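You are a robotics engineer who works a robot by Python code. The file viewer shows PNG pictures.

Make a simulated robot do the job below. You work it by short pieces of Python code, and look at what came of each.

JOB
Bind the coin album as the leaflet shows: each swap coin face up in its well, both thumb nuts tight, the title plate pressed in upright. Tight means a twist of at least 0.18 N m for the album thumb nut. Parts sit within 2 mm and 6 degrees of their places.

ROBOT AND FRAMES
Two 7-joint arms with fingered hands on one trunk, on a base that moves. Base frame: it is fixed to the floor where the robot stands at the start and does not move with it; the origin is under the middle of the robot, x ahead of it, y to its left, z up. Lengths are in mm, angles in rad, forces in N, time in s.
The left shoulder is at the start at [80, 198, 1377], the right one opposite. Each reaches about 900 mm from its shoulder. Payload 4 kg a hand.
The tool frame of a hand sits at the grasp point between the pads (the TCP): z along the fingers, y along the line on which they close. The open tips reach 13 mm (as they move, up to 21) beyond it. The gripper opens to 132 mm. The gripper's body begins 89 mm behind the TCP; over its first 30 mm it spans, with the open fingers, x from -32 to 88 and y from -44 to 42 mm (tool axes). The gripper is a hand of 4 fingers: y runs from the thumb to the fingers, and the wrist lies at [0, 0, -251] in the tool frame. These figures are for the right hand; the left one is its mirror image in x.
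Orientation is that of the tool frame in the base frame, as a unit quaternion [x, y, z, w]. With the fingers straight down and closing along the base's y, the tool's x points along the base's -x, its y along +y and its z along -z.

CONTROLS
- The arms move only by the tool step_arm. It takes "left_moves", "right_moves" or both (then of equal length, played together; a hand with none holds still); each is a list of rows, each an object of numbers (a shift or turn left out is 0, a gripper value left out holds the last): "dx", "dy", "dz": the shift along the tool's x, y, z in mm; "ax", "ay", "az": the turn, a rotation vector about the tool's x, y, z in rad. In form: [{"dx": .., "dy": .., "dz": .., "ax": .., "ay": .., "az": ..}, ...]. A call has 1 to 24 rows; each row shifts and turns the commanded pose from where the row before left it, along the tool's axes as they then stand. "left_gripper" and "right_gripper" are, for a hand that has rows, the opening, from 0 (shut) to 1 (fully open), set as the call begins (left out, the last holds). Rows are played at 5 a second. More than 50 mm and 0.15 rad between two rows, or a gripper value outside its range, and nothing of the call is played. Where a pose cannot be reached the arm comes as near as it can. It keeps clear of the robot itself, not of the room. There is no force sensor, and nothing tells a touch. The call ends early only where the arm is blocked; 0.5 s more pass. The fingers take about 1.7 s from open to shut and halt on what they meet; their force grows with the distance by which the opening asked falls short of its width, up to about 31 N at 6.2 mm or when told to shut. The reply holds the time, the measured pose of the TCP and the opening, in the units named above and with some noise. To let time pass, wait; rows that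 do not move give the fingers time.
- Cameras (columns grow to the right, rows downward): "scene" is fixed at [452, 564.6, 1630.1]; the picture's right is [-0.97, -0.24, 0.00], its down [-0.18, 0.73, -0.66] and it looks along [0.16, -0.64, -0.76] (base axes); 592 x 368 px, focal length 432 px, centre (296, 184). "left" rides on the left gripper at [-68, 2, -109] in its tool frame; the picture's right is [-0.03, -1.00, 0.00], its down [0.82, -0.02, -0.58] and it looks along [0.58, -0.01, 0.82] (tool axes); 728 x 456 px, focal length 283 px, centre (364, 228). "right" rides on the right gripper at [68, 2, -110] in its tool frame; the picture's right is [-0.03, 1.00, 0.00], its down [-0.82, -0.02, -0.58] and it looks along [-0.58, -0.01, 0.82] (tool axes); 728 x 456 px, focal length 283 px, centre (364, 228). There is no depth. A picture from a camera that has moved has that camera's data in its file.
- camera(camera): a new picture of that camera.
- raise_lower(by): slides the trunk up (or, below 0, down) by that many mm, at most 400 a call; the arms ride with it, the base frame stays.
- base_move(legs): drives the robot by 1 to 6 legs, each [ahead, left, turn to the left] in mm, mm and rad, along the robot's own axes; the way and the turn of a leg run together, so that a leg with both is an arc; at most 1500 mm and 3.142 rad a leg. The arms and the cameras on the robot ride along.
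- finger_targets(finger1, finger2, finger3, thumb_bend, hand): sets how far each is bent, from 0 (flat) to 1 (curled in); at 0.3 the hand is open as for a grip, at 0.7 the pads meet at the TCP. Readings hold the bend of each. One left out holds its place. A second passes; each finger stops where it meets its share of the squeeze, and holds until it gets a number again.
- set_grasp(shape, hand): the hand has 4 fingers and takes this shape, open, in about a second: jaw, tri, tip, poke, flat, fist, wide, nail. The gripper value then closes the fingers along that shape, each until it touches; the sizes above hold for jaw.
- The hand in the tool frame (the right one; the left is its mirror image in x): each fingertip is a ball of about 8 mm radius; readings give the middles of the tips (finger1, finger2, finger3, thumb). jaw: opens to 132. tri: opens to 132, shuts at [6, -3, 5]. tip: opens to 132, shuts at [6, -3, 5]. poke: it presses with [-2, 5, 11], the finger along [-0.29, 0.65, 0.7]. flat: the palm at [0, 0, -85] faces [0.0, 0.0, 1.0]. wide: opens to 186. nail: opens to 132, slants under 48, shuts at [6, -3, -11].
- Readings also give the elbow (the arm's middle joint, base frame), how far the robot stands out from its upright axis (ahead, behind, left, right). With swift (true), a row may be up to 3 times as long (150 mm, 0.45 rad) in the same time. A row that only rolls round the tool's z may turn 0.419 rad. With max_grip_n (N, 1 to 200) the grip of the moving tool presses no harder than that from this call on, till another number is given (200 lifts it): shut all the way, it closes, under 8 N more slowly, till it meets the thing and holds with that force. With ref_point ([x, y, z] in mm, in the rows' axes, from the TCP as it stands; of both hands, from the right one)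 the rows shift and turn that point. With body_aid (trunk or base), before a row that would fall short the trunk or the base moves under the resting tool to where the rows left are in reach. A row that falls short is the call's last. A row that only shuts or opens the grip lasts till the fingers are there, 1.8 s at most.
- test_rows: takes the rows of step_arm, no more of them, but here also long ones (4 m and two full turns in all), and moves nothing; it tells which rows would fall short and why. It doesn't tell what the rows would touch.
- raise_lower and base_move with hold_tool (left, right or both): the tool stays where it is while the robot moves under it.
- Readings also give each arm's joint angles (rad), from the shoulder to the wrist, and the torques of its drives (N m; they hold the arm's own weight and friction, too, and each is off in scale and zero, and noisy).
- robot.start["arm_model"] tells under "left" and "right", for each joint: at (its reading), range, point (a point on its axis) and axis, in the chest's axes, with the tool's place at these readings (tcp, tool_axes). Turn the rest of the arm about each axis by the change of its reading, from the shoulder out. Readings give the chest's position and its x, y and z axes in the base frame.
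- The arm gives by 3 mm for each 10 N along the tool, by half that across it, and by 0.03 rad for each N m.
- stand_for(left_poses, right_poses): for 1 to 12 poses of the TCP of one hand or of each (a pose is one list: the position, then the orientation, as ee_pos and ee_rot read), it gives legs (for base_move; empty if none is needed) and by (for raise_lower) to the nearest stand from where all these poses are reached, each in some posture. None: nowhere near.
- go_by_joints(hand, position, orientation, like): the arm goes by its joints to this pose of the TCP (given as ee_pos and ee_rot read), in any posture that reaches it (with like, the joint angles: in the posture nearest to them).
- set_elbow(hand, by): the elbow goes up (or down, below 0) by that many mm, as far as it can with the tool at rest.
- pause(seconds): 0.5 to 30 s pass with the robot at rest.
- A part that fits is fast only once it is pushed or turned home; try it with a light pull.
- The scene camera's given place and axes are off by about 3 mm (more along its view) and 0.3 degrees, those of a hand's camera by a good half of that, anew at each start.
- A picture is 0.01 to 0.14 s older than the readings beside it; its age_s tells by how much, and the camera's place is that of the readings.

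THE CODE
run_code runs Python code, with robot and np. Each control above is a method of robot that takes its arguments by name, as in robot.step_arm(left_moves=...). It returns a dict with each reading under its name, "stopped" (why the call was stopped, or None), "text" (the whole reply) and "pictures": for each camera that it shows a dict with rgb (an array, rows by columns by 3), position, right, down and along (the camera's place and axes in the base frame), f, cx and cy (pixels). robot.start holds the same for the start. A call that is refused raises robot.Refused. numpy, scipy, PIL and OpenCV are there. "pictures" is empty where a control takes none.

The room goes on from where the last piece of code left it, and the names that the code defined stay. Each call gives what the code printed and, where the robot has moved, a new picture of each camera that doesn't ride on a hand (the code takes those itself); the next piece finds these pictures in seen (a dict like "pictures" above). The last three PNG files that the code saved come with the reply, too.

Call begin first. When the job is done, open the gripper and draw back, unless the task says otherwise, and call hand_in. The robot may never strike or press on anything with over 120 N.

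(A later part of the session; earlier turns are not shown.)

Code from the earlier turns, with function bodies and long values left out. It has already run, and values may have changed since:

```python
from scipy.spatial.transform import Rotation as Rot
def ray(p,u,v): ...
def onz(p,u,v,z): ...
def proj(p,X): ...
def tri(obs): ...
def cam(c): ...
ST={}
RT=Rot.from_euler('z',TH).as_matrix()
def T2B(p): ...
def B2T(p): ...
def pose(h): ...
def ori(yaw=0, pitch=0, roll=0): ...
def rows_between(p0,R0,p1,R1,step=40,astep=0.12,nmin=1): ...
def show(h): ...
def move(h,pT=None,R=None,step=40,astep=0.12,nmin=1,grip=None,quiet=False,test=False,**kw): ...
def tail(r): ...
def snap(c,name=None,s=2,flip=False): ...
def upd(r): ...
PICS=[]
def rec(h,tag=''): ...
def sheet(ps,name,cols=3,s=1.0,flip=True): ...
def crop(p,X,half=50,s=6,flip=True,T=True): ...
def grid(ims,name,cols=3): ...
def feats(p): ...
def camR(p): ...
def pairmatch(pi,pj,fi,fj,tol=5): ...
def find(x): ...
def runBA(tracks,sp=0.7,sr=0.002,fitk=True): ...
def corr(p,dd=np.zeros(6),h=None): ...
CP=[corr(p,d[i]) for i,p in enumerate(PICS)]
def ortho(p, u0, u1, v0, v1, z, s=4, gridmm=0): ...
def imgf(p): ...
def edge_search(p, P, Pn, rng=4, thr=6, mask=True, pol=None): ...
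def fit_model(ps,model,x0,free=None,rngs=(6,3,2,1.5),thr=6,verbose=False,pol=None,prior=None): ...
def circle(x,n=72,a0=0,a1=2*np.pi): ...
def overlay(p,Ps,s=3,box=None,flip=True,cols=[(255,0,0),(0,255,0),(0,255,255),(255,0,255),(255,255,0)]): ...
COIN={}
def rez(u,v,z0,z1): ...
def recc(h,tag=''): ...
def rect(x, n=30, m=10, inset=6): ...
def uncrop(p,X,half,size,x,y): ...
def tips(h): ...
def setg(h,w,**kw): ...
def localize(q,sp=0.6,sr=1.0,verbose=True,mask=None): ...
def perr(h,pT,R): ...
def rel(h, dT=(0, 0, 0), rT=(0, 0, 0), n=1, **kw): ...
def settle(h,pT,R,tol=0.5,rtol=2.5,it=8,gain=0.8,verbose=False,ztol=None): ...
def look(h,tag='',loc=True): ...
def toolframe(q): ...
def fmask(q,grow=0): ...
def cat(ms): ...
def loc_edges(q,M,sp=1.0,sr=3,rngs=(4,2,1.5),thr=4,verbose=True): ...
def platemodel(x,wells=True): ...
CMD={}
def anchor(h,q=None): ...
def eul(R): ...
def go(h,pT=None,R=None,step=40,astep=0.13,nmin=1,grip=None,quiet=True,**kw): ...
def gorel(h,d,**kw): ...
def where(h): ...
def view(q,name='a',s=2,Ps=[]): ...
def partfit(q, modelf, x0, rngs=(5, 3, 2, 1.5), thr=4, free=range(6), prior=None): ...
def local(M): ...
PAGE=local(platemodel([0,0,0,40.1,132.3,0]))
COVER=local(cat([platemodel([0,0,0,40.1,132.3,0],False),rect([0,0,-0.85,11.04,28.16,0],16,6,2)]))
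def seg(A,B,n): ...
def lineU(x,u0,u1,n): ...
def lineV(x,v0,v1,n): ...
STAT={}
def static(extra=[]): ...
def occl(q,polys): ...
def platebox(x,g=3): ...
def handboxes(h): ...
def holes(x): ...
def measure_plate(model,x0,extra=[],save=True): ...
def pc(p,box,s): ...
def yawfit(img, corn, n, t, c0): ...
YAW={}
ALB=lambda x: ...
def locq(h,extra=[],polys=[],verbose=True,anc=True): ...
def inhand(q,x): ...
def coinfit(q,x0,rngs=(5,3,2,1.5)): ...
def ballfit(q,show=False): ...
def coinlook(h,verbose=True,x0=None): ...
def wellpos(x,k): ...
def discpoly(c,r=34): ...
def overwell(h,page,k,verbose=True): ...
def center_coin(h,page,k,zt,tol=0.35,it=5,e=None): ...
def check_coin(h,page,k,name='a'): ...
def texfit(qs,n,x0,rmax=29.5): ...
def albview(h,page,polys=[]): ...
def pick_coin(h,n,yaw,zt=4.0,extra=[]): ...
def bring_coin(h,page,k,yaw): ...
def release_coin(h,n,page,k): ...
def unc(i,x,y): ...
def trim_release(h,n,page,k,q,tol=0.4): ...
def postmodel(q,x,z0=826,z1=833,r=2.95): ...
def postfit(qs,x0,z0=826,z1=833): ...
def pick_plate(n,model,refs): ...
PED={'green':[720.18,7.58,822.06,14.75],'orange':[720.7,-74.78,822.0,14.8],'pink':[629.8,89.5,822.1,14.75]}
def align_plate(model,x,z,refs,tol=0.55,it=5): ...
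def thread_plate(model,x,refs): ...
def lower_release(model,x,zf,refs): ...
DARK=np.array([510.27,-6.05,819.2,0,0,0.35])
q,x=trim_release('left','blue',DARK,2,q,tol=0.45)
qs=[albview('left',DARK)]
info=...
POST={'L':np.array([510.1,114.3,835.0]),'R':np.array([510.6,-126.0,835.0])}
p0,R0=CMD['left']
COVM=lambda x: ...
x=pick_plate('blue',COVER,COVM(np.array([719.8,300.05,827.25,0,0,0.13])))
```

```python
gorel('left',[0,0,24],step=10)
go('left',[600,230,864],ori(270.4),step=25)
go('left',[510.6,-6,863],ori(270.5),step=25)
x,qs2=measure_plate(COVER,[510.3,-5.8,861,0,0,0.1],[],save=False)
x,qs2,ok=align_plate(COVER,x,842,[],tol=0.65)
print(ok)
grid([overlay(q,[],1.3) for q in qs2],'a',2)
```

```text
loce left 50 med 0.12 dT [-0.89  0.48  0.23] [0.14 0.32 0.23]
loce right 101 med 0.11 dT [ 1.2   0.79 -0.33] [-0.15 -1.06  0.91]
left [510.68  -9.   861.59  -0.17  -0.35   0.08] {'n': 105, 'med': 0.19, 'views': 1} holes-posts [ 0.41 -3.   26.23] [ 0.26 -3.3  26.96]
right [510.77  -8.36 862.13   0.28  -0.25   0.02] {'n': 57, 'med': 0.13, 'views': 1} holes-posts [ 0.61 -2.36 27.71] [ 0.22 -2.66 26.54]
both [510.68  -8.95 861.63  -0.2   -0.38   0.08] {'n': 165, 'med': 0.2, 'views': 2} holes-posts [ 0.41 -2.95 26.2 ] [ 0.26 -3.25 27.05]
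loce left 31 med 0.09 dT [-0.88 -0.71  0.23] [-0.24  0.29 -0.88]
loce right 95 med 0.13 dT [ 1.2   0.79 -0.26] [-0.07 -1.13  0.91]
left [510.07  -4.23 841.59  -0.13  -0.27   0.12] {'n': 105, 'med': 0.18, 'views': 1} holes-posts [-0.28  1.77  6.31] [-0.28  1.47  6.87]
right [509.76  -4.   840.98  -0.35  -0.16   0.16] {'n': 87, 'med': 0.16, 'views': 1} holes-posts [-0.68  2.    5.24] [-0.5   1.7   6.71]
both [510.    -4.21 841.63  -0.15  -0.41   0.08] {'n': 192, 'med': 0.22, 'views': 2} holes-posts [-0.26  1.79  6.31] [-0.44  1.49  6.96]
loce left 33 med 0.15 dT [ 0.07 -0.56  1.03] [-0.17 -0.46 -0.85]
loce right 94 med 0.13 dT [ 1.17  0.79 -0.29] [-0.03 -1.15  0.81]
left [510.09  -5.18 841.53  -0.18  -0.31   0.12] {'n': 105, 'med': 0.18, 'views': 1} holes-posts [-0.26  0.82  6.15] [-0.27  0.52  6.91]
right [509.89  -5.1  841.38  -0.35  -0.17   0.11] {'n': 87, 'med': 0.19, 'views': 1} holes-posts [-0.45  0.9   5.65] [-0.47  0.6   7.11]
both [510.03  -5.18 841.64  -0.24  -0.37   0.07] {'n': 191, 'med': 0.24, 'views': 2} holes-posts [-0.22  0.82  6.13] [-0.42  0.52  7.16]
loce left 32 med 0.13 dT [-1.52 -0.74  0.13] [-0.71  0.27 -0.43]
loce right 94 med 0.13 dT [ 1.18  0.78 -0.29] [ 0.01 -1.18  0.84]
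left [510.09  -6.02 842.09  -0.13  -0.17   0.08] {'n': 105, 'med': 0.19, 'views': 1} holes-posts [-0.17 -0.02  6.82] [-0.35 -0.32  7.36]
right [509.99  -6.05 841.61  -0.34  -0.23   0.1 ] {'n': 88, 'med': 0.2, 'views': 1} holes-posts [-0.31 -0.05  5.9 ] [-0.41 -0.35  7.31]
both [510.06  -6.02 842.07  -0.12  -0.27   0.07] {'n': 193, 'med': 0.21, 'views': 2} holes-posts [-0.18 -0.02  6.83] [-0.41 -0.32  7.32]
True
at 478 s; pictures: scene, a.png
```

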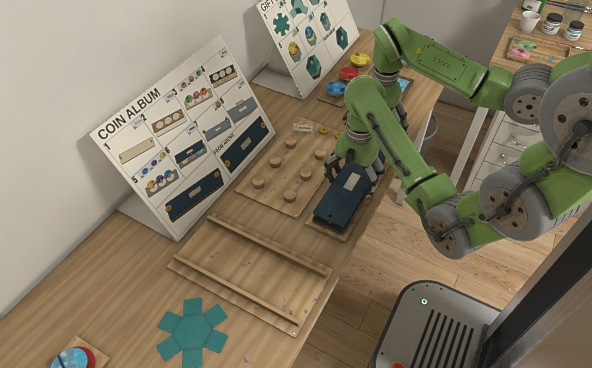

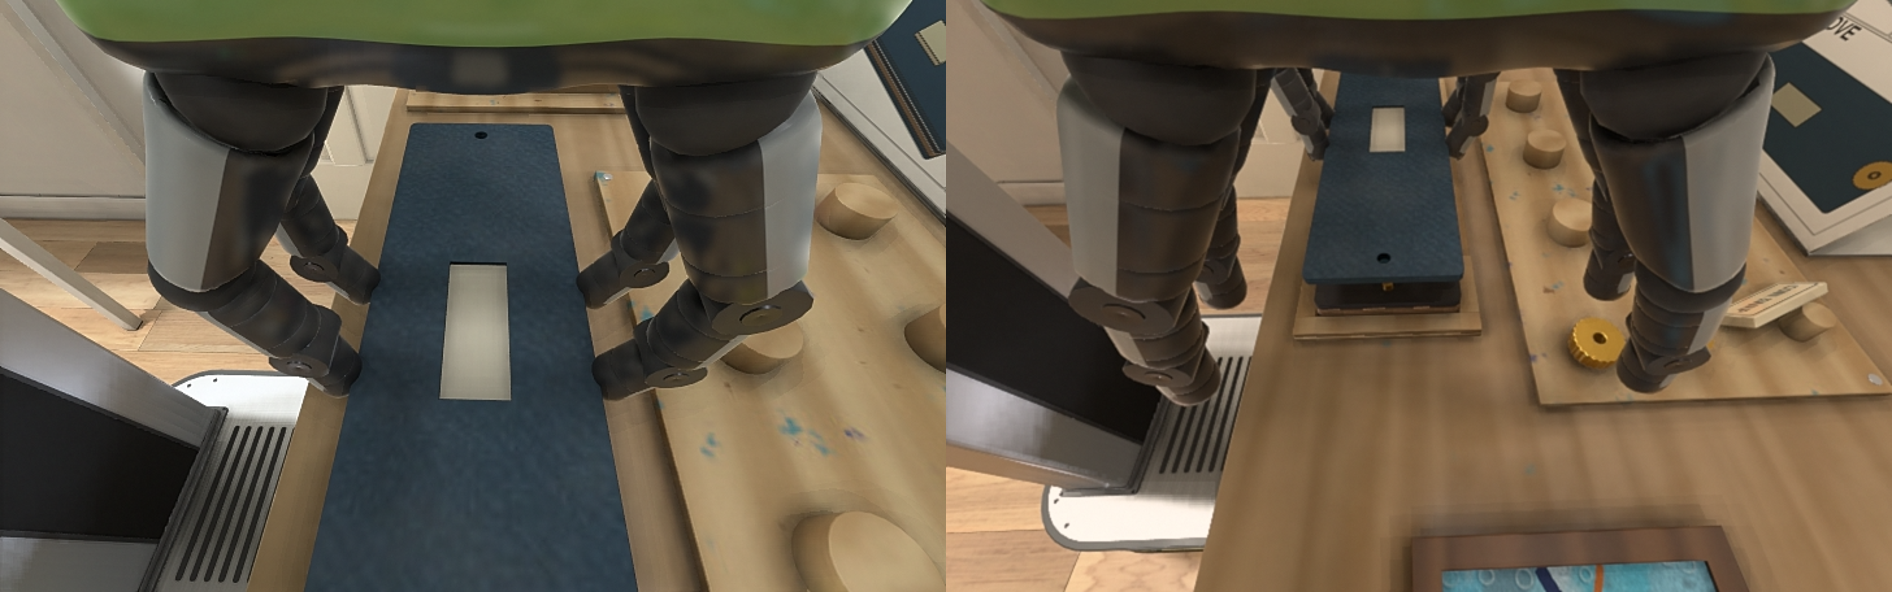

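```python
gorel('left',[0.2,0.3,0])
x,qs2=thread_plate(COVER,x,[])
```

```text
loce left 28 med 0.1 dT [ 0.02 -0.31  0.44] [-0.76 -0.17  0.68]
loce right 97 med 0.13 dT [ 1.2   0.76 -0.3 ] [-0.09 -1.12  0.83]
left [509.68  -5.11 838.65  -0.08  -0.39  -0.06] {'n': 105, 'med': 0.2, 'views': 1} holes-posts [-0.29  0.89  3.47] [-1.05  0.59  3.82]
right [509.73  -5.2  838.23  -0.29  -0.43   0.  ] {'n': 86, 'med': 0.2, 'views': 1} holes-posts [-0.37  0.79  2.62] [-0.86  0.5   3.83]
both [509.74  -5.11 838.63  -0.07  -0.23  -0.03] {'n': 190, 'med': 0.22, 'views': 2} holes-posts [-0.3   0.89  3.49] [-0.92  0.59  3.78]
loce left 25 med 0.12 dT [0.14 0.   0.77] [ 0.1  -0.53 -0.27]
loce right 95 med 0.13 dT [ 1.21  0.81 -0.29] [-0.15 -1.1   0.92]
left [509.77  -5.27 833.8   -0.23   0.27   0.12] {'n': 105, 'med': 0.22, 'views': 1} holes-posts [-0.58  0.73 -1.68] [-0.59  0.43 -0.72]
right [509.71  -4.95 833.39  -0.39  -0.52  -0.03] {'n': 86, 'med': 0.24, 'views': 1} holes-posts [-0.31  1.05 -2.44] [-0.96  0.76 -0.79]
both [509.64  -5.22 833.85  -0.28  -0.15   0.09] {'n': 189, 'med': 0.36, 'views': 2} holes-posts [-0.65  0.78 -1.74] [-0.77  0.48 -0.56]
at 483 s; pictures: scene, a.png
```

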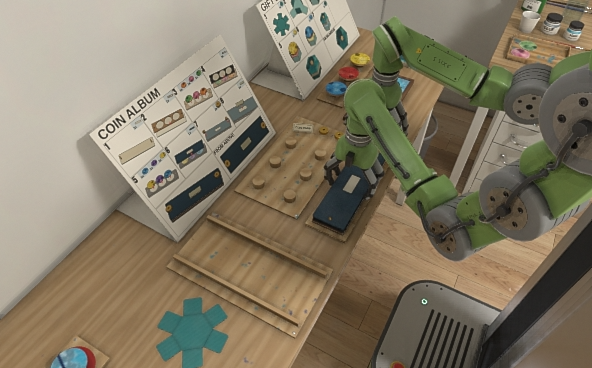

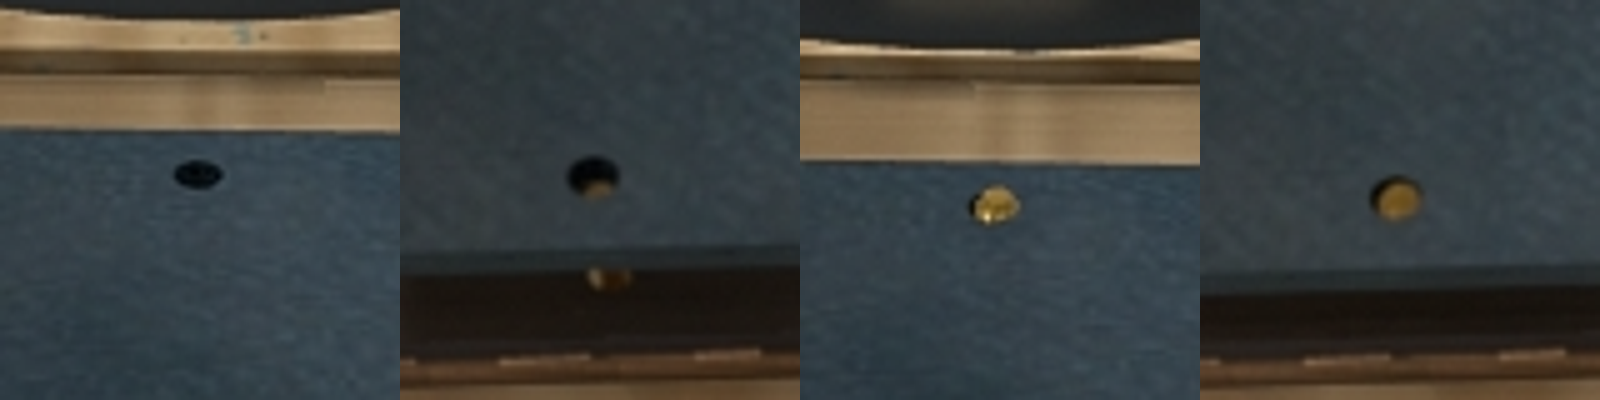

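```python
x,qs2=lower_release(COVER,x,824.3,[])
```

```text
loce left 31 med 0.12 dT [ 0.19 -0.47  0.68] [-0.16 -0.33 -0.39]
loce right 99 med 0.14 dT [ 1.2   0.8  -0.36] [ 0.02 -1.23  0.83]
left [510.28  -5.74 829.97   0.03  -0.16  -0.2 ] {'n': 101, 'med': 0.21, 'views': 1} holes-posts [ 0.61  0.26 -4.96] [-0.74 -0.04 -5.1 ]
right [510.28  -5.5  829.52  -0.08  -0.14  -0.16] {'n': 87, 'med': 0.24, 'views': 1} holes-posts [ 0.51  0.5  -5.64] [-0.65  0.2  -5.32]
both [510.3   -5.71 829.97   0.02  -0.15  -0.19] {'n': 188, 'med': 0.26, 'views': 2} holes-posts [ 0.6   0.29 -4.98] [-0.7  -0.01 -5.08]
loce left 42 med 0.13 dT [-0.69 -1.04  0.92] [-0.53  0.31 -0.59]
loce right 98 med 0.13 dT [ 1.15  0.81 -0.43] [-0.01 -1.2   0.83]
left [510.69  -6.2  825.89   0.28  -0.06  -0.04] {'n': 104, 'med': 0.23, 'views': 1} holes-posts [ 0.68 -0.2  -8.53] [ 0.01 -0.5  -9.7 ]
right [510.61  -6.12 825.51   0.11  -0.24   0.01] {'n': 92, 'med': 0.26, 'views': 1} holes-posts [ 0.48 -0.12 -9.25] [ 0.04 -0.42 -9.73]
both [510.66  -6.17 825.88   0.27  -0.22  -0.03] {'n': 196, 'med': 0.3, 'views': 2} holes-posts [ 0.61 -0.18 -8.56] [-0.   -0.47 -9.68]
loce left 65 med 0.09 dT [-0.38 -0.73  0.14] [-0.6   0.49 -0.19]
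loce right 103 med 0.13 dT [ 1.18  0.79 -0.35] [ 0.01 -1.17  0.85]
left [510.81  -6.24 824.29  -0.08   0.18   0.07] {'n': 113, 'med': 0.19, 'views': 1} holes-posts [  0.56  -0.24 -10.88] [  0.37  -0.54 -10.53]
right [510.71  -6.22 823.69  -0.28  -0.07   0.09] {'n': 106, 'med': 0.18, 'views': 1} holes-posts [  0.43  -0.22 -11.89] [  0.29  -0.52 -10.73]
both [510.76  -6.21 824.19  -0.06  -0.08   0.07] {'n': 218, 'med': 0.22, 'views': 2} holes-posts [  0.52  -0.21 -10.93] [  0.3   -0.51 -10.69]
at 490 s; pictures: scene, a.png
```

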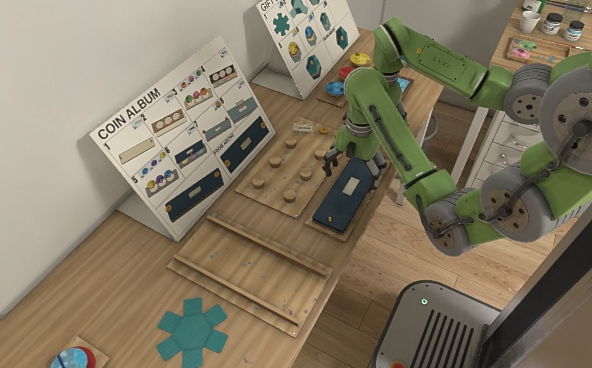

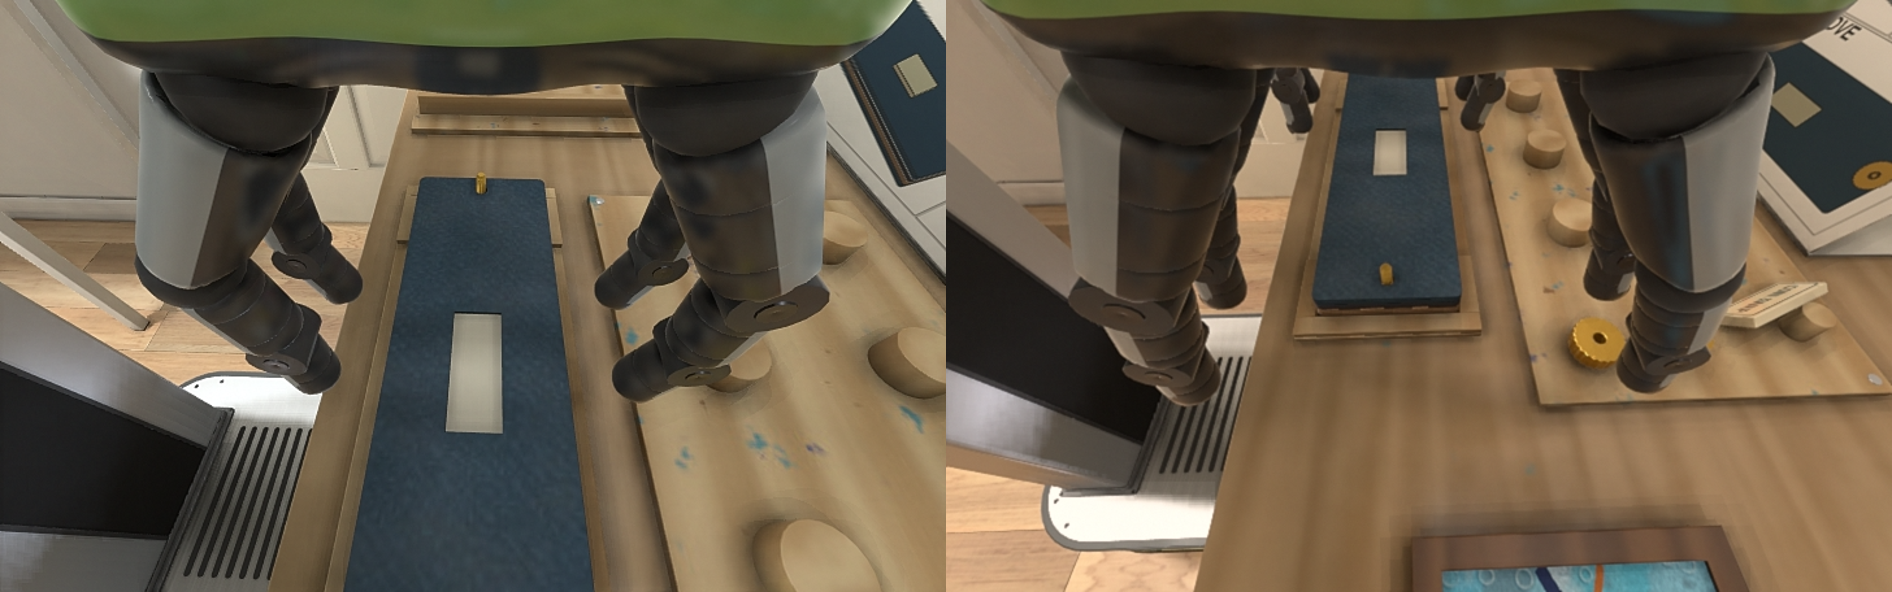

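```python
COV=np.array([510.76,-6.2,824.2,0,0,0.07])
def albview(h,page=None,polys=[],anc=True):
    q=recc(h);q['mask']=occl(q,polys)
    q=loc_edges(q,static([COVM(COV)]),sp=0.8,sr=1.5,verbose=False)
    if anc: anchor(h,q)
    q['mask']=fmask(q,0);return q
gorel('left',[0,0,20]);go('left',[540,130,890],ori(180));go('left',[540,160,890],ori(90),grip=132)
go('right',[600,-190,880],ori(60));go('right',[640,-170,850],ori(90,0,12));qa=albview('right')
go('right',[640,-165,880],ori(20));go('right',[618,-163,848],ori(0,22));qb=albview('right')
NUT={'near':np.array([617.5,-163.35,820.2]),'far':np.array([663.6,-160.5,820.2])}
grid([crop(qa,[640,-162,815],90,5),crop(qb,[630,-162,815],90,5)],'a',2)
print(B2T(qa['position']),B2T(qb['position']))
```

```text
[ 637.88 -259.92  942.53] [ 515.16 -160.86  923.38]
at 505 s; pictures: scene, a.png
```

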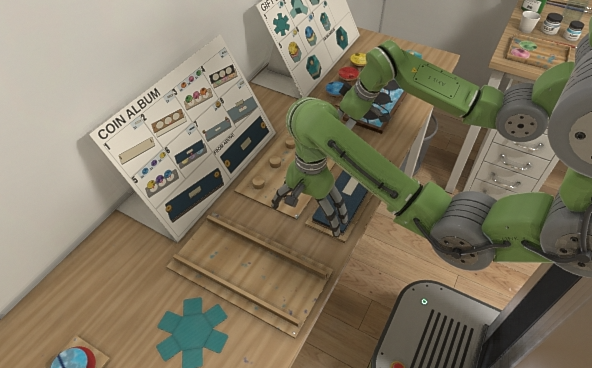

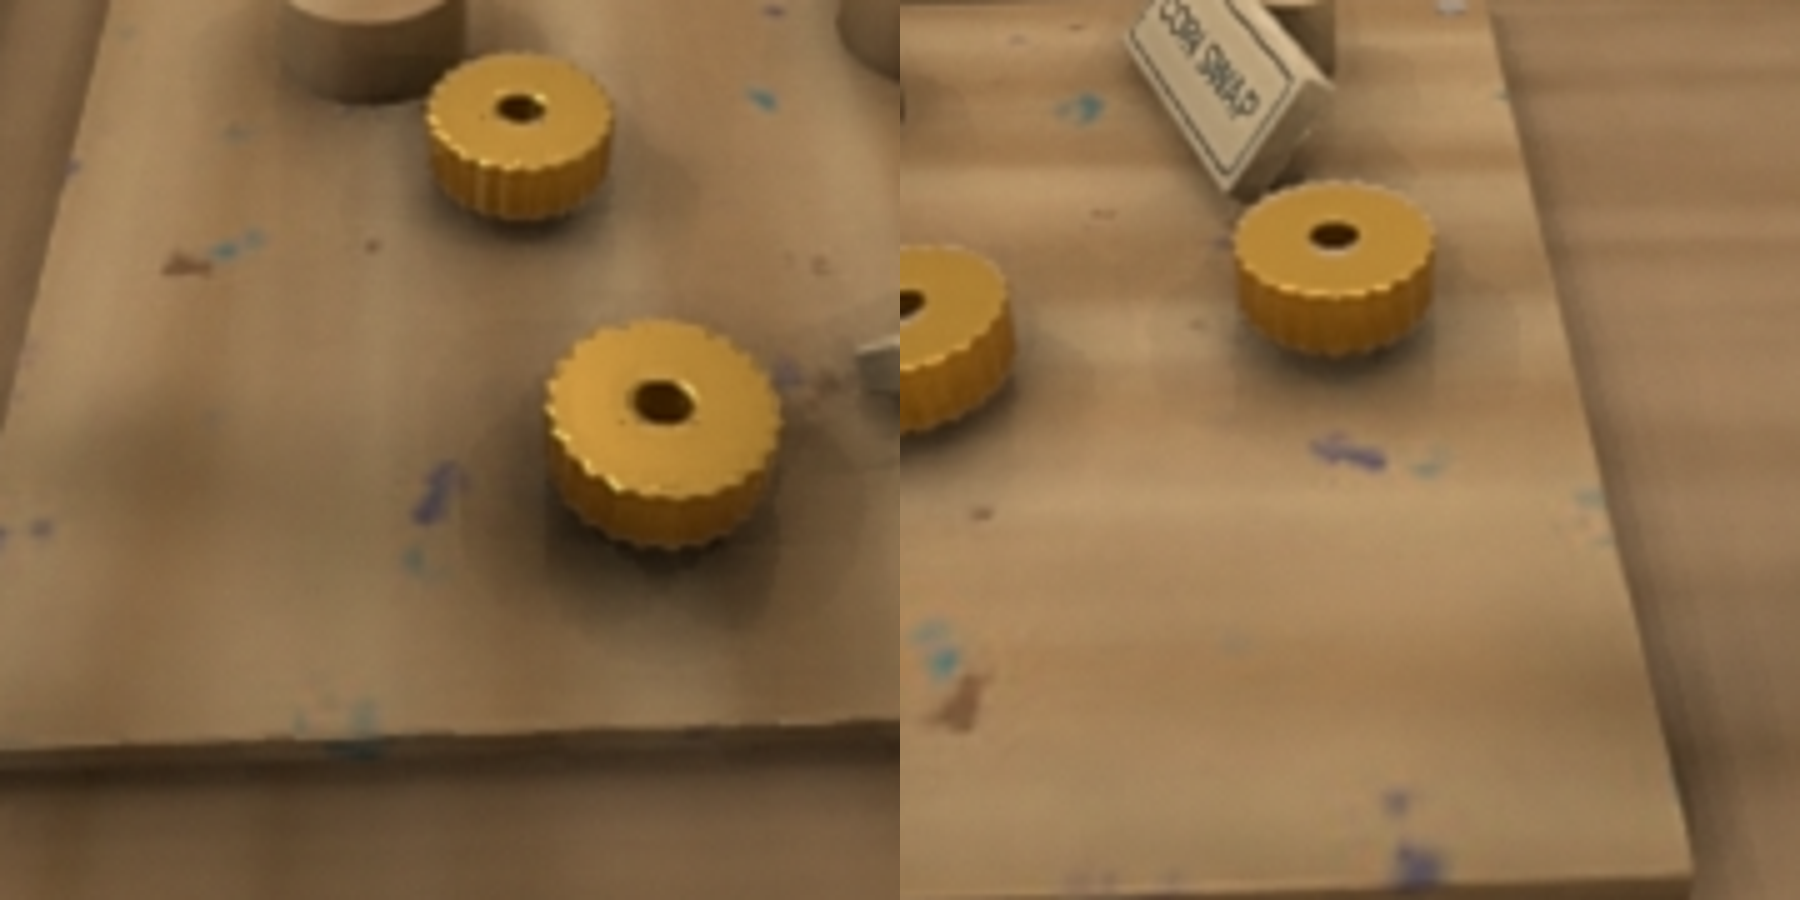

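```python
view(qa,'a',2);view(qb,'b',2)
go('right',[630,-135,885],ori(0));qc=albview('right');view(qc,'c',2)
print(qa['raw']['st']['clock'],qb['raw']['st']['clock'],qa['raw']['st']['right_joint angles'],qa['raw']['st']['chest position'],qs2[1]['raw']['st']['right_joint angles'],qs2[1]['raw']['st']['chest position'])
```

```text
500.4 504.6 [0.058, 0.08, 0.763, 0.852, 2.632, 2.112, -0.754] [89.0, -24.6, 1347.6] [-0.045, -0.483, 1.115, 1.194, 2.302, 2.292, -0.785] [86.8, -24.7, 1346.9]
at 506 s; pictures: scene, a.png, b.png, c.png
```

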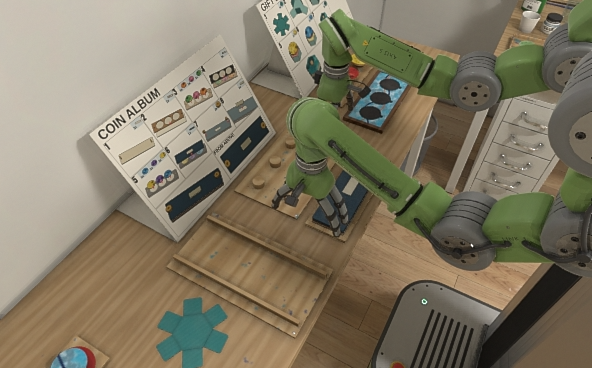

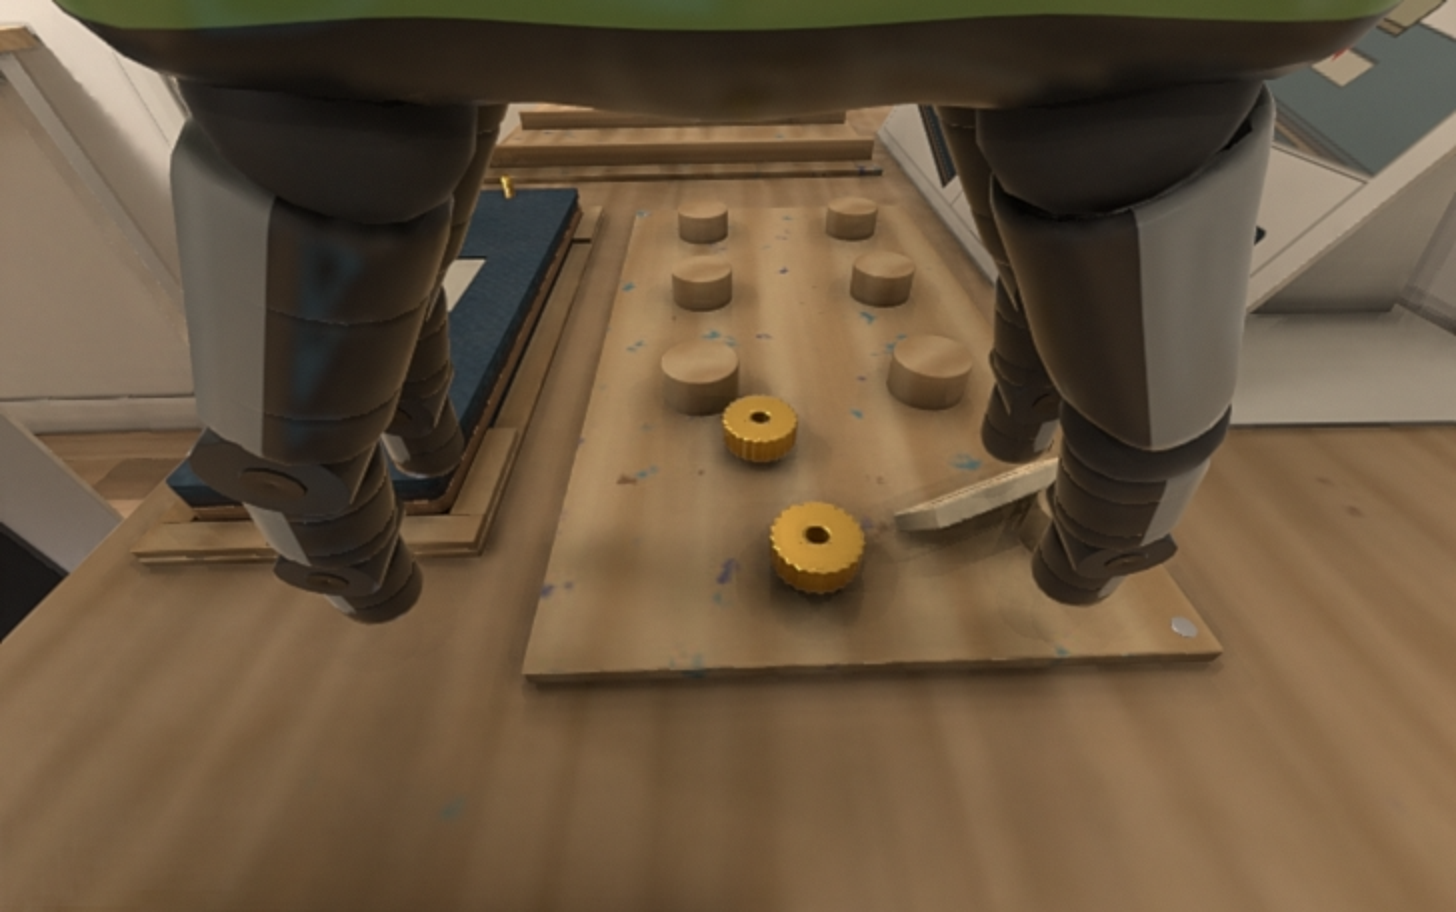

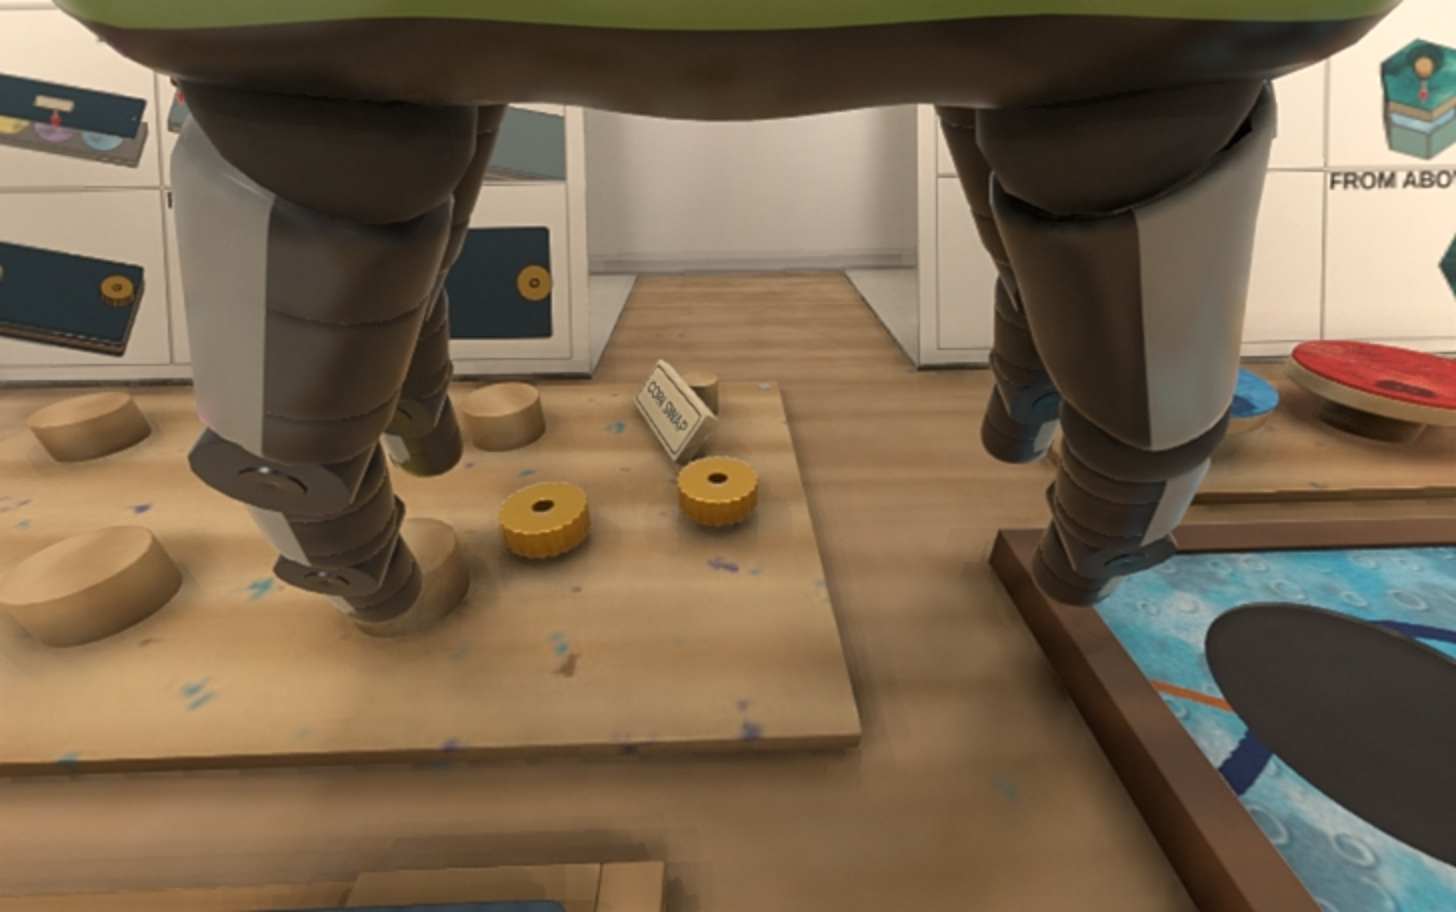

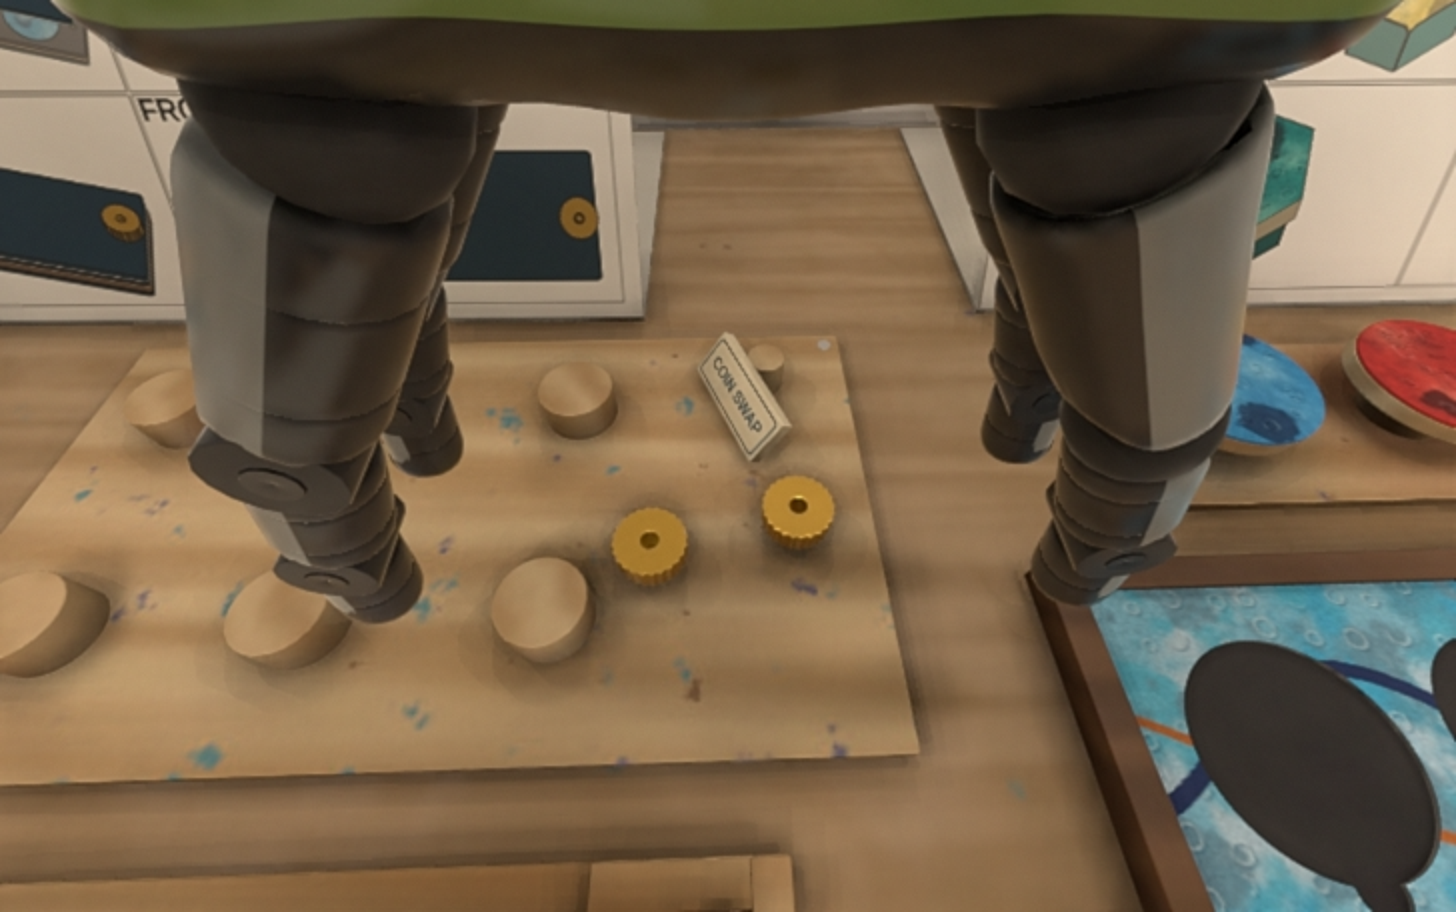

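```python
def nutfit(qs,x0,freez=True,rngs=(5,3,2,1.5)):
    x,info=fit_model(qs,lambda x:circle(x,24),[*x0[:3],3.15],free=[0,1,2] if freez else [0,1],rngs=rngs,pol=(-1,-1,0),thr=4);return x[:3],info
c0=B2T(onz(qc,728-649/2,456-541/2,820.2));print(c0)
for n,c in (('near',c0),('far',NUT['far'])):
    x,info=nutfit([qa,qb,qc],c);NUT[n]=x;print(n,x,info)
    o=B2T(qa['position']);a=np.arctan2(o[1]-x[1],o[0]-x[0])
    xx,info=fit_model([qa],lambda x:circle(x,20,a-0.8,a+0.8),[x[0],x[1],810.2,12.6],free=[2]);print(' disc bottom',xx[2],info)
c=NUT['far']
go('right',[c[0],c[1],850],ori(15),grip=18,max_grip_n=31);print(tips('right').tolist())
q=albview('right');print(where('right'))
go('right',[c[0],c[1],833],ori(15),step=8)
q=albview('right');print(where('right'),tips('right').tolist())
overlay(q,[],4,(214,80,514,300)).save('a.png')
```

```text
[ 651.26 -108.02  820.2 ]
near [ 651.36 -108.23  820.45] {'n': 72, 'med': 0.12, 'views': 3}
 disc bottom 811.4153023335183 {'n': 20, 'med': 0.18, 'views': 1}
far [ 663.45 -160.54  820.57] {'n': 72, 'med': 0.13, 'views': 3}
 disc bottom 811.4391295181695 {'n': 20, 'med': 0.23, 'views': 1}
[[17.9, 48.3, 5.1], [-17.5, 48.5, 4.7], [-17.8, -48.1, 5.7], [18.8, -54.1, 4.7]]
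(array([ 663.83, -161.94,  848.59]), array([14.88,  0.12,  0.39]))
(array([ 663.07, -160.78,  832.98]), array([15.26, -0.09, -0.19])) [[18.1, 16.0, 5.3], [-18.4, 17.6, 4.9], [-18.2, -17.0, 5.4], [19.0, -16.6, 4.9]]
at 509 s; pictures: scene, a.png
```

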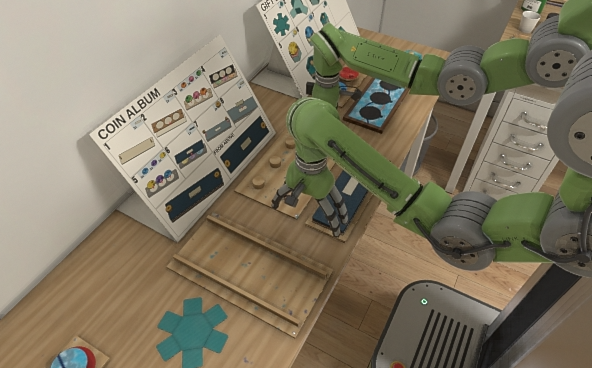

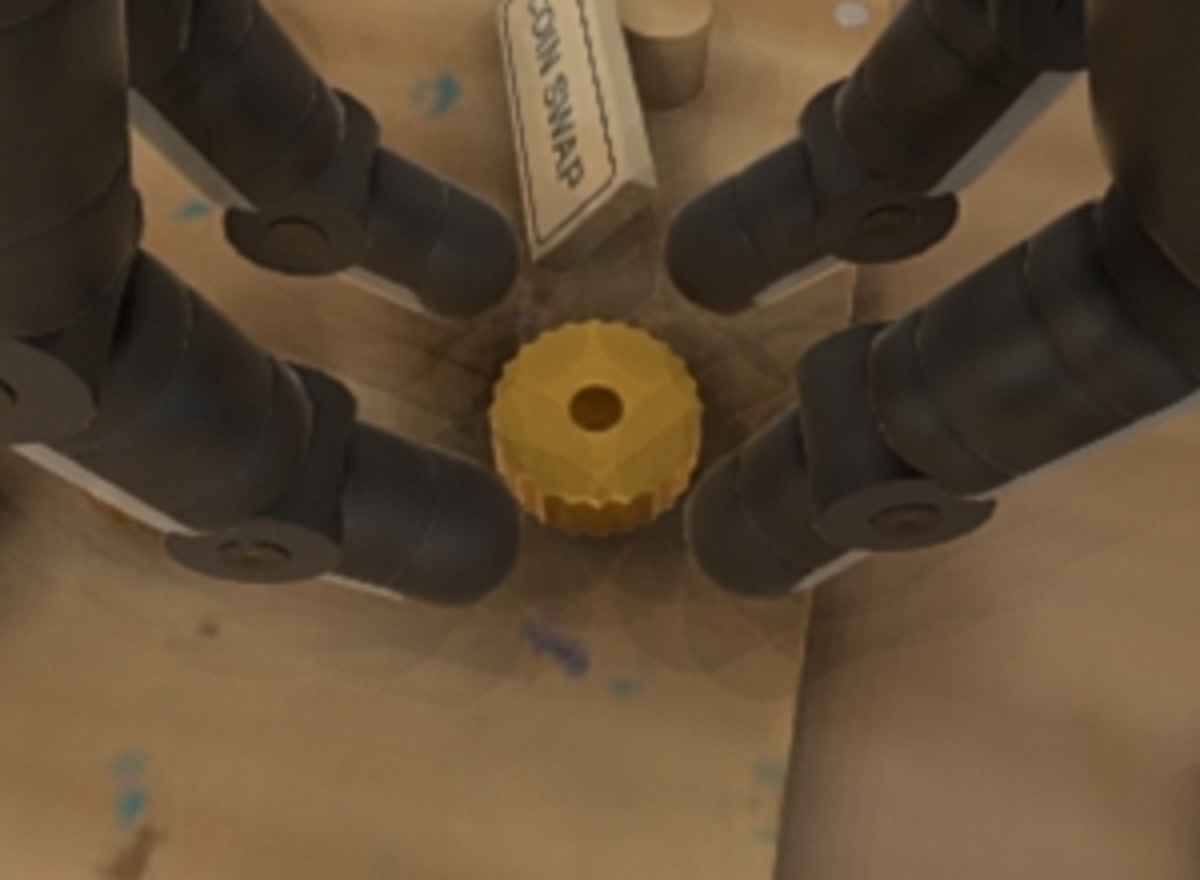

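```python
NUTM=local(cat([circle([0,0,0,3.15],24),circle([0,0,-0.3,12.5],48)]))
def nutlook(h,x0=None,verbose=True,keep=False):
    q=recc(h)
    if not keep: PICS.pop();CP.pop()
    q['mask']=fmask(q,-1.5);pt,Rt=toolframe(q)
    c0=B2T(pt+Rt@np.array([0,0,1.0] if x0 is None else x0,float))
    x,info=nutfit([q],c0,freez=False,rngs=(7,4,2,1.5))
    x,info,P=partfit(q,NUTM,[*x,0,0,0],free=range(5),rngs=(3,2,1.5),prior=[3,3,3,4,4]);c,R=inhand(q,x)
    if verbose: print('nut in hand',c,'tilt',np.degrees(-R[:2,2]),info,'w',ST[h+'_gripper_width'])
    return q,x,c,P
go('right',[c[0],c[1],821.7],ori(15),step=4)
q0,x,cc,P0=nutlook('right')
setg('right',0,max_grip_n=20);print(tips('right').tolist(),ST['right_bend'])
q1,x,cc,P1=nutlook('right')
gorel('right',[0,0,4],step=2)
q2,x,cc,P2=nutlook('right');print(tips('right').tolist())
grid([overlay(q,[P],5,(304,140,424,260)) for q,P in ((q0,P0),(q1,P1),(q2,P2))],'a',3)
```

```text
nut in hand [ 2.05 -1.06 -2.32] tilt [0.91 0.31] {'n': 73, 'med': 0.19, 'views': 1} w 18.5
[[17.9, 4.9, 5.6], [-17.8, 5.0, 4.1], [-18.3, -4.9, 3.7], [18.3, -4.5, 5.3]] [0.71, 0.71, 0.71, 0.7]
nut in hand [ 2.31  0.1  -3.4 ] tilt [ 1.28 -0.76] {'n': 42, 'med': 0.08, 'views': 1} w 0.0
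nut in hand [ 2.26  0.1  -3.29] tilt [ 0.96 -0.58] {'n': 43, 'med': 0.08, 'views': 1} w 0.0
[[17.9, 4.9, 5.6], [-17.8, 5.0, 4.1], [-18.3, -4.9, 3.7], [18.9, -4.8, 4.0]]
at 514 s; pictures: scene, a.png
```

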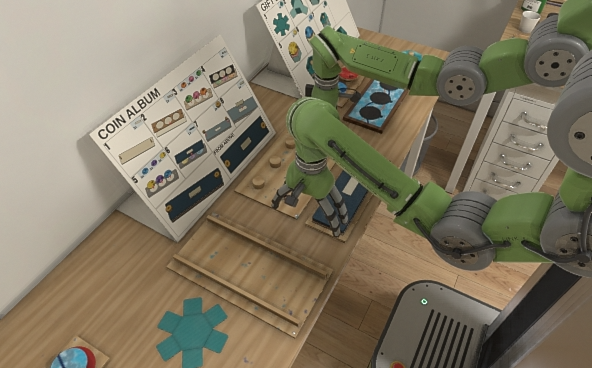

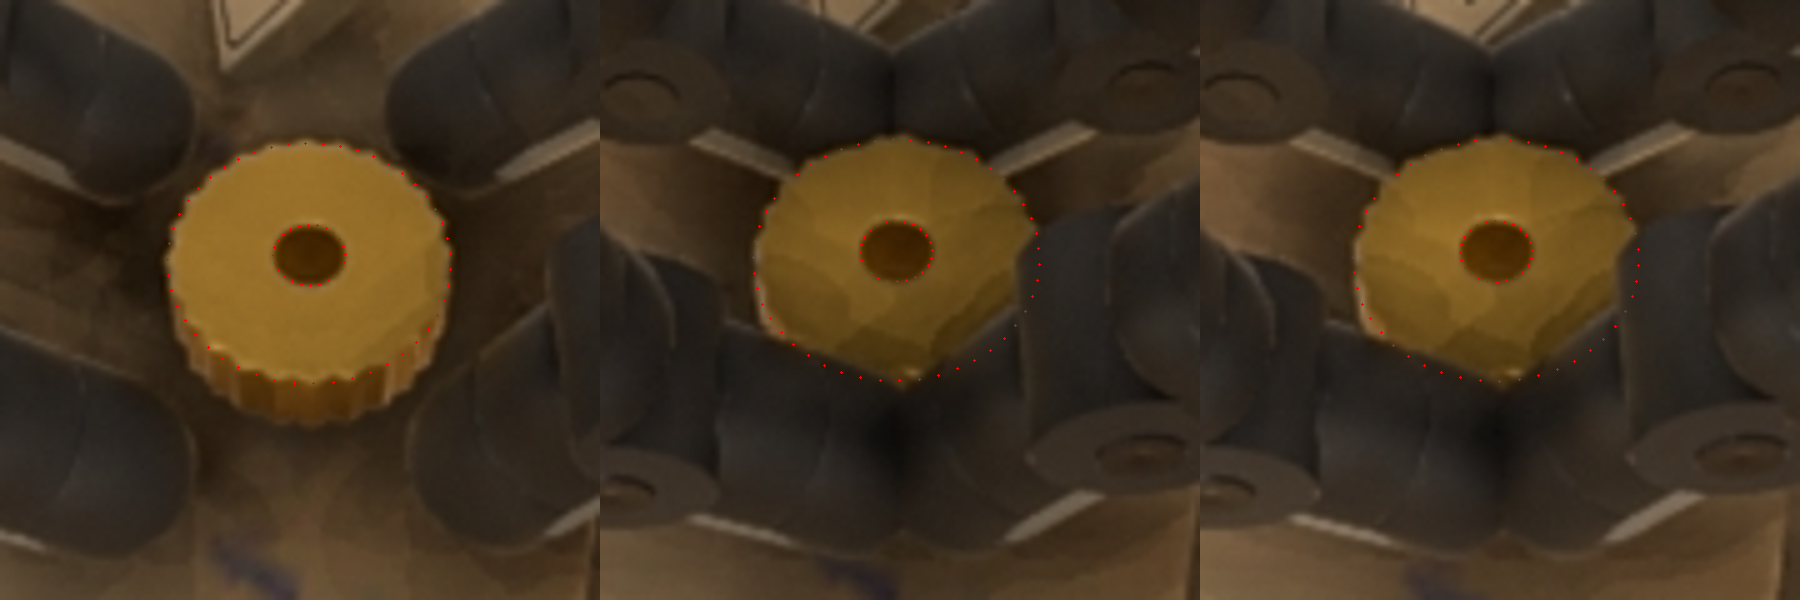

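```python
gorel('right',[0,0,40],step=8)
go('right',[560,-140,866],ori(60),step=20)
go('right',[POST['R'][0],POST['R'][1],866],ori(90),step=20)
def nutray(q,guess):
    # direction of the nut's top hole from the camera; guess in table frame
    c=dict(q);c['mask']=np.full((456,728),255,np.uint8)
    x,info=nutfit([c],guess,freez=False,rngs=(6,3,2,1.5));return x,info
def overpost(h,side,ztool=0.4):
    q=recc(h);pt,Rt=toolframe(q);c0=B2T(pt+Rt@[0,0,ztool])
    q['mask']=occl(q,[discpoly(c0,15),discpoly(c0-[0,0,9],15)])
    q=loc_edges(q,static([COVM(COV)]),sp=0.8,sr=1.5);anchor(h,q)
    pt,Rt=toolframe(q);x,info=nutray(q,B2T(pt+Rt@[0,0,ztool]))
    print('nut in hand',Rt.T@(T2B(x)-pt),info['med'],'tool-post',B2T(pt)-POST[side],eul(CMD[h][1]))
    return q,x
q,x=overpost('right','R');view(q,'a',1.5,[static([COVM(COV)])[0]])
print('post',postfit([qs2[0],qs2[1],qa],POST['R'],827,833))
p0,R0=CMD['right'];print(robot.test_rows(right_moves=[dict(az=-2.1),dict(az=5.6)])['text'])
print(ST['right_joint angles'])
```

```text
loce right 148 med 0.23 dT [ 0.64  0.42 -0.51] [ 0.79 -0.02  0.34]
nut in hand [-0.21  0.16  0.4 ] 0.13 tool-post [ 0.64  0.59 30.51] [90.11 -0.22  0.02]
Traceback (most recent call last):
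  File "code65", line 17, in <module>
    print('post',postfit([qs2[0],qs2[1],qa],POST['R'],827,833))
                 ~~~~~~~^^^^^^^^^^^^^^^^^^^^^^^^^^^^^^^^^^^^^^
  File "code48", line 13, in postfit
    s=least_squares(f,x,loss='cauchy',f_scale=0.4);x=s.x
  File "code48", line 12, in <lambda>
    f=lambda x:np.concatenate([((proj(q,postmodel(q,x,z0,z1,x[2])[0][i])-uv)*n).sum(1) for q,i,uv,n in obs])
               ~~~~~~~~~~~~~~^^^^^^^^^^^^^^^^^^^^^^^^^^^^^^^^^^^^^^^^^^^^^^^^^^^^^^^^^^^^^^^^^^^^^^^^^^^^^^^
ValueError: need at least one array to concatenate
at 519 s; pictures: scene, a.png
```

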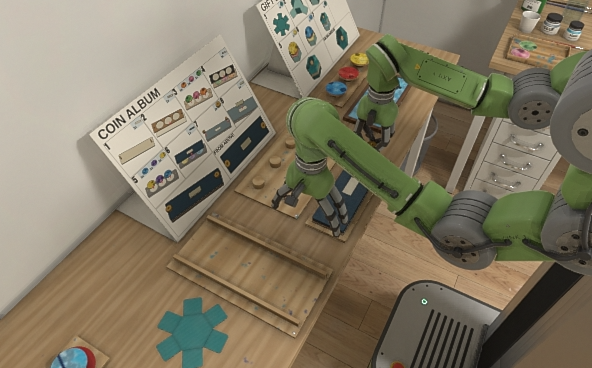

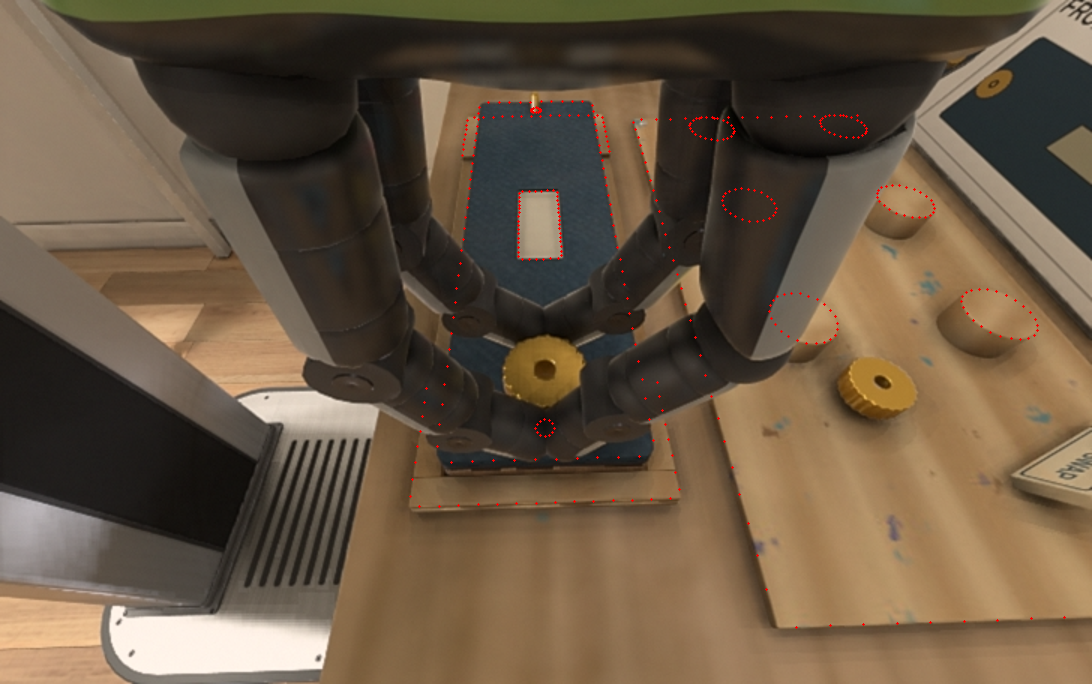

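```python
POST['R']=np.array([510.7,-126.1,835.0])
print(robot.test_rows(right_moves=[dict(az=-2.1),dict(az=5.6)])['text']);print(ST['right_joint angles'])
anchor('left');go('left',[520,10,875],ori(90,0,-15));go('left',[520,-10,868],ori(90,0,-32))
def roll(h,deg,dz=0,per=0.3,**kw):
    # deg>0: clockwise seen from above (about tool +z); dz along the tool
    n=max(1,int(np.ceil(abs(np.radians(deg))/per)));rows=[dict(az=float(np.radians(deg)/n),dz=float(dz/n))]*n
    for i in range(0,n,24):
        r=upd(robot.step_arm(**{h+'_moves':rows[i:i+24]},**kw))
        if r['stopped'] or 'out of reach' in r['text']: anchor(h);raise RuntimeError('roll fell short')
    p,R=CMD[h];CMD[h]=(p+R.apply([0,0,dz]),R*Rot.from_rotvec([0,0,np.radians(deg)]));return r
roll('right',-115);print(ST['right_joint angles'])
q,x=overpost('right','R')
ql=albview('left')
grid([overlay(q,[],1.3),crop(ql,POST['R']+[0,0,15],59,5)],'a',2)
```

```text
every row is in reach
right fingertips at the last pose, as now bent (base frame): [[474.0, -244.0, 861.0], [453.0, -273.0, 862.0], [445.0, -267.0, 862.0], [467.0, -237.0, 862.0]]
[-0.208, -0.471, 1.038, 1.244, 2.313, 2.283, -0.623]
  >> left hand out of reach, approached as far as the arm can: row 3 (row 3: joint 5 at its end (1 is at the shoulder); short by 6.0 mm and 0.07 rad)
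left T [520.2  -3.4 869.8] yaw,pitch,roll [90.29, 0.09, -27.82] w 132.1 q [-0.236, -0.18, 0.517, 1.56, 2.855, 2.18, -0.4] t 521.6
Traceback (most recent call last):
  File "code66", line 4, in <module>
    anchor('left');go('left',[520,10,875],ori(90,0,-15));go('left',[520,-10,868],ori(90,0,-32))
                                                         ~~^^^^^^^^^^^^^^^^^^^^^^^^^^^^^^^^^^^^
  File "code23", line 18, in go
    else: anchor(h);show(h);raise RuntimeError('move fell short')
                            ^^^^^^^^^^^^^^^^^^^^^^^^^^^^^^^^^^^^^
RuntimeError: move fell short
at 522 s; pictures: scene
```

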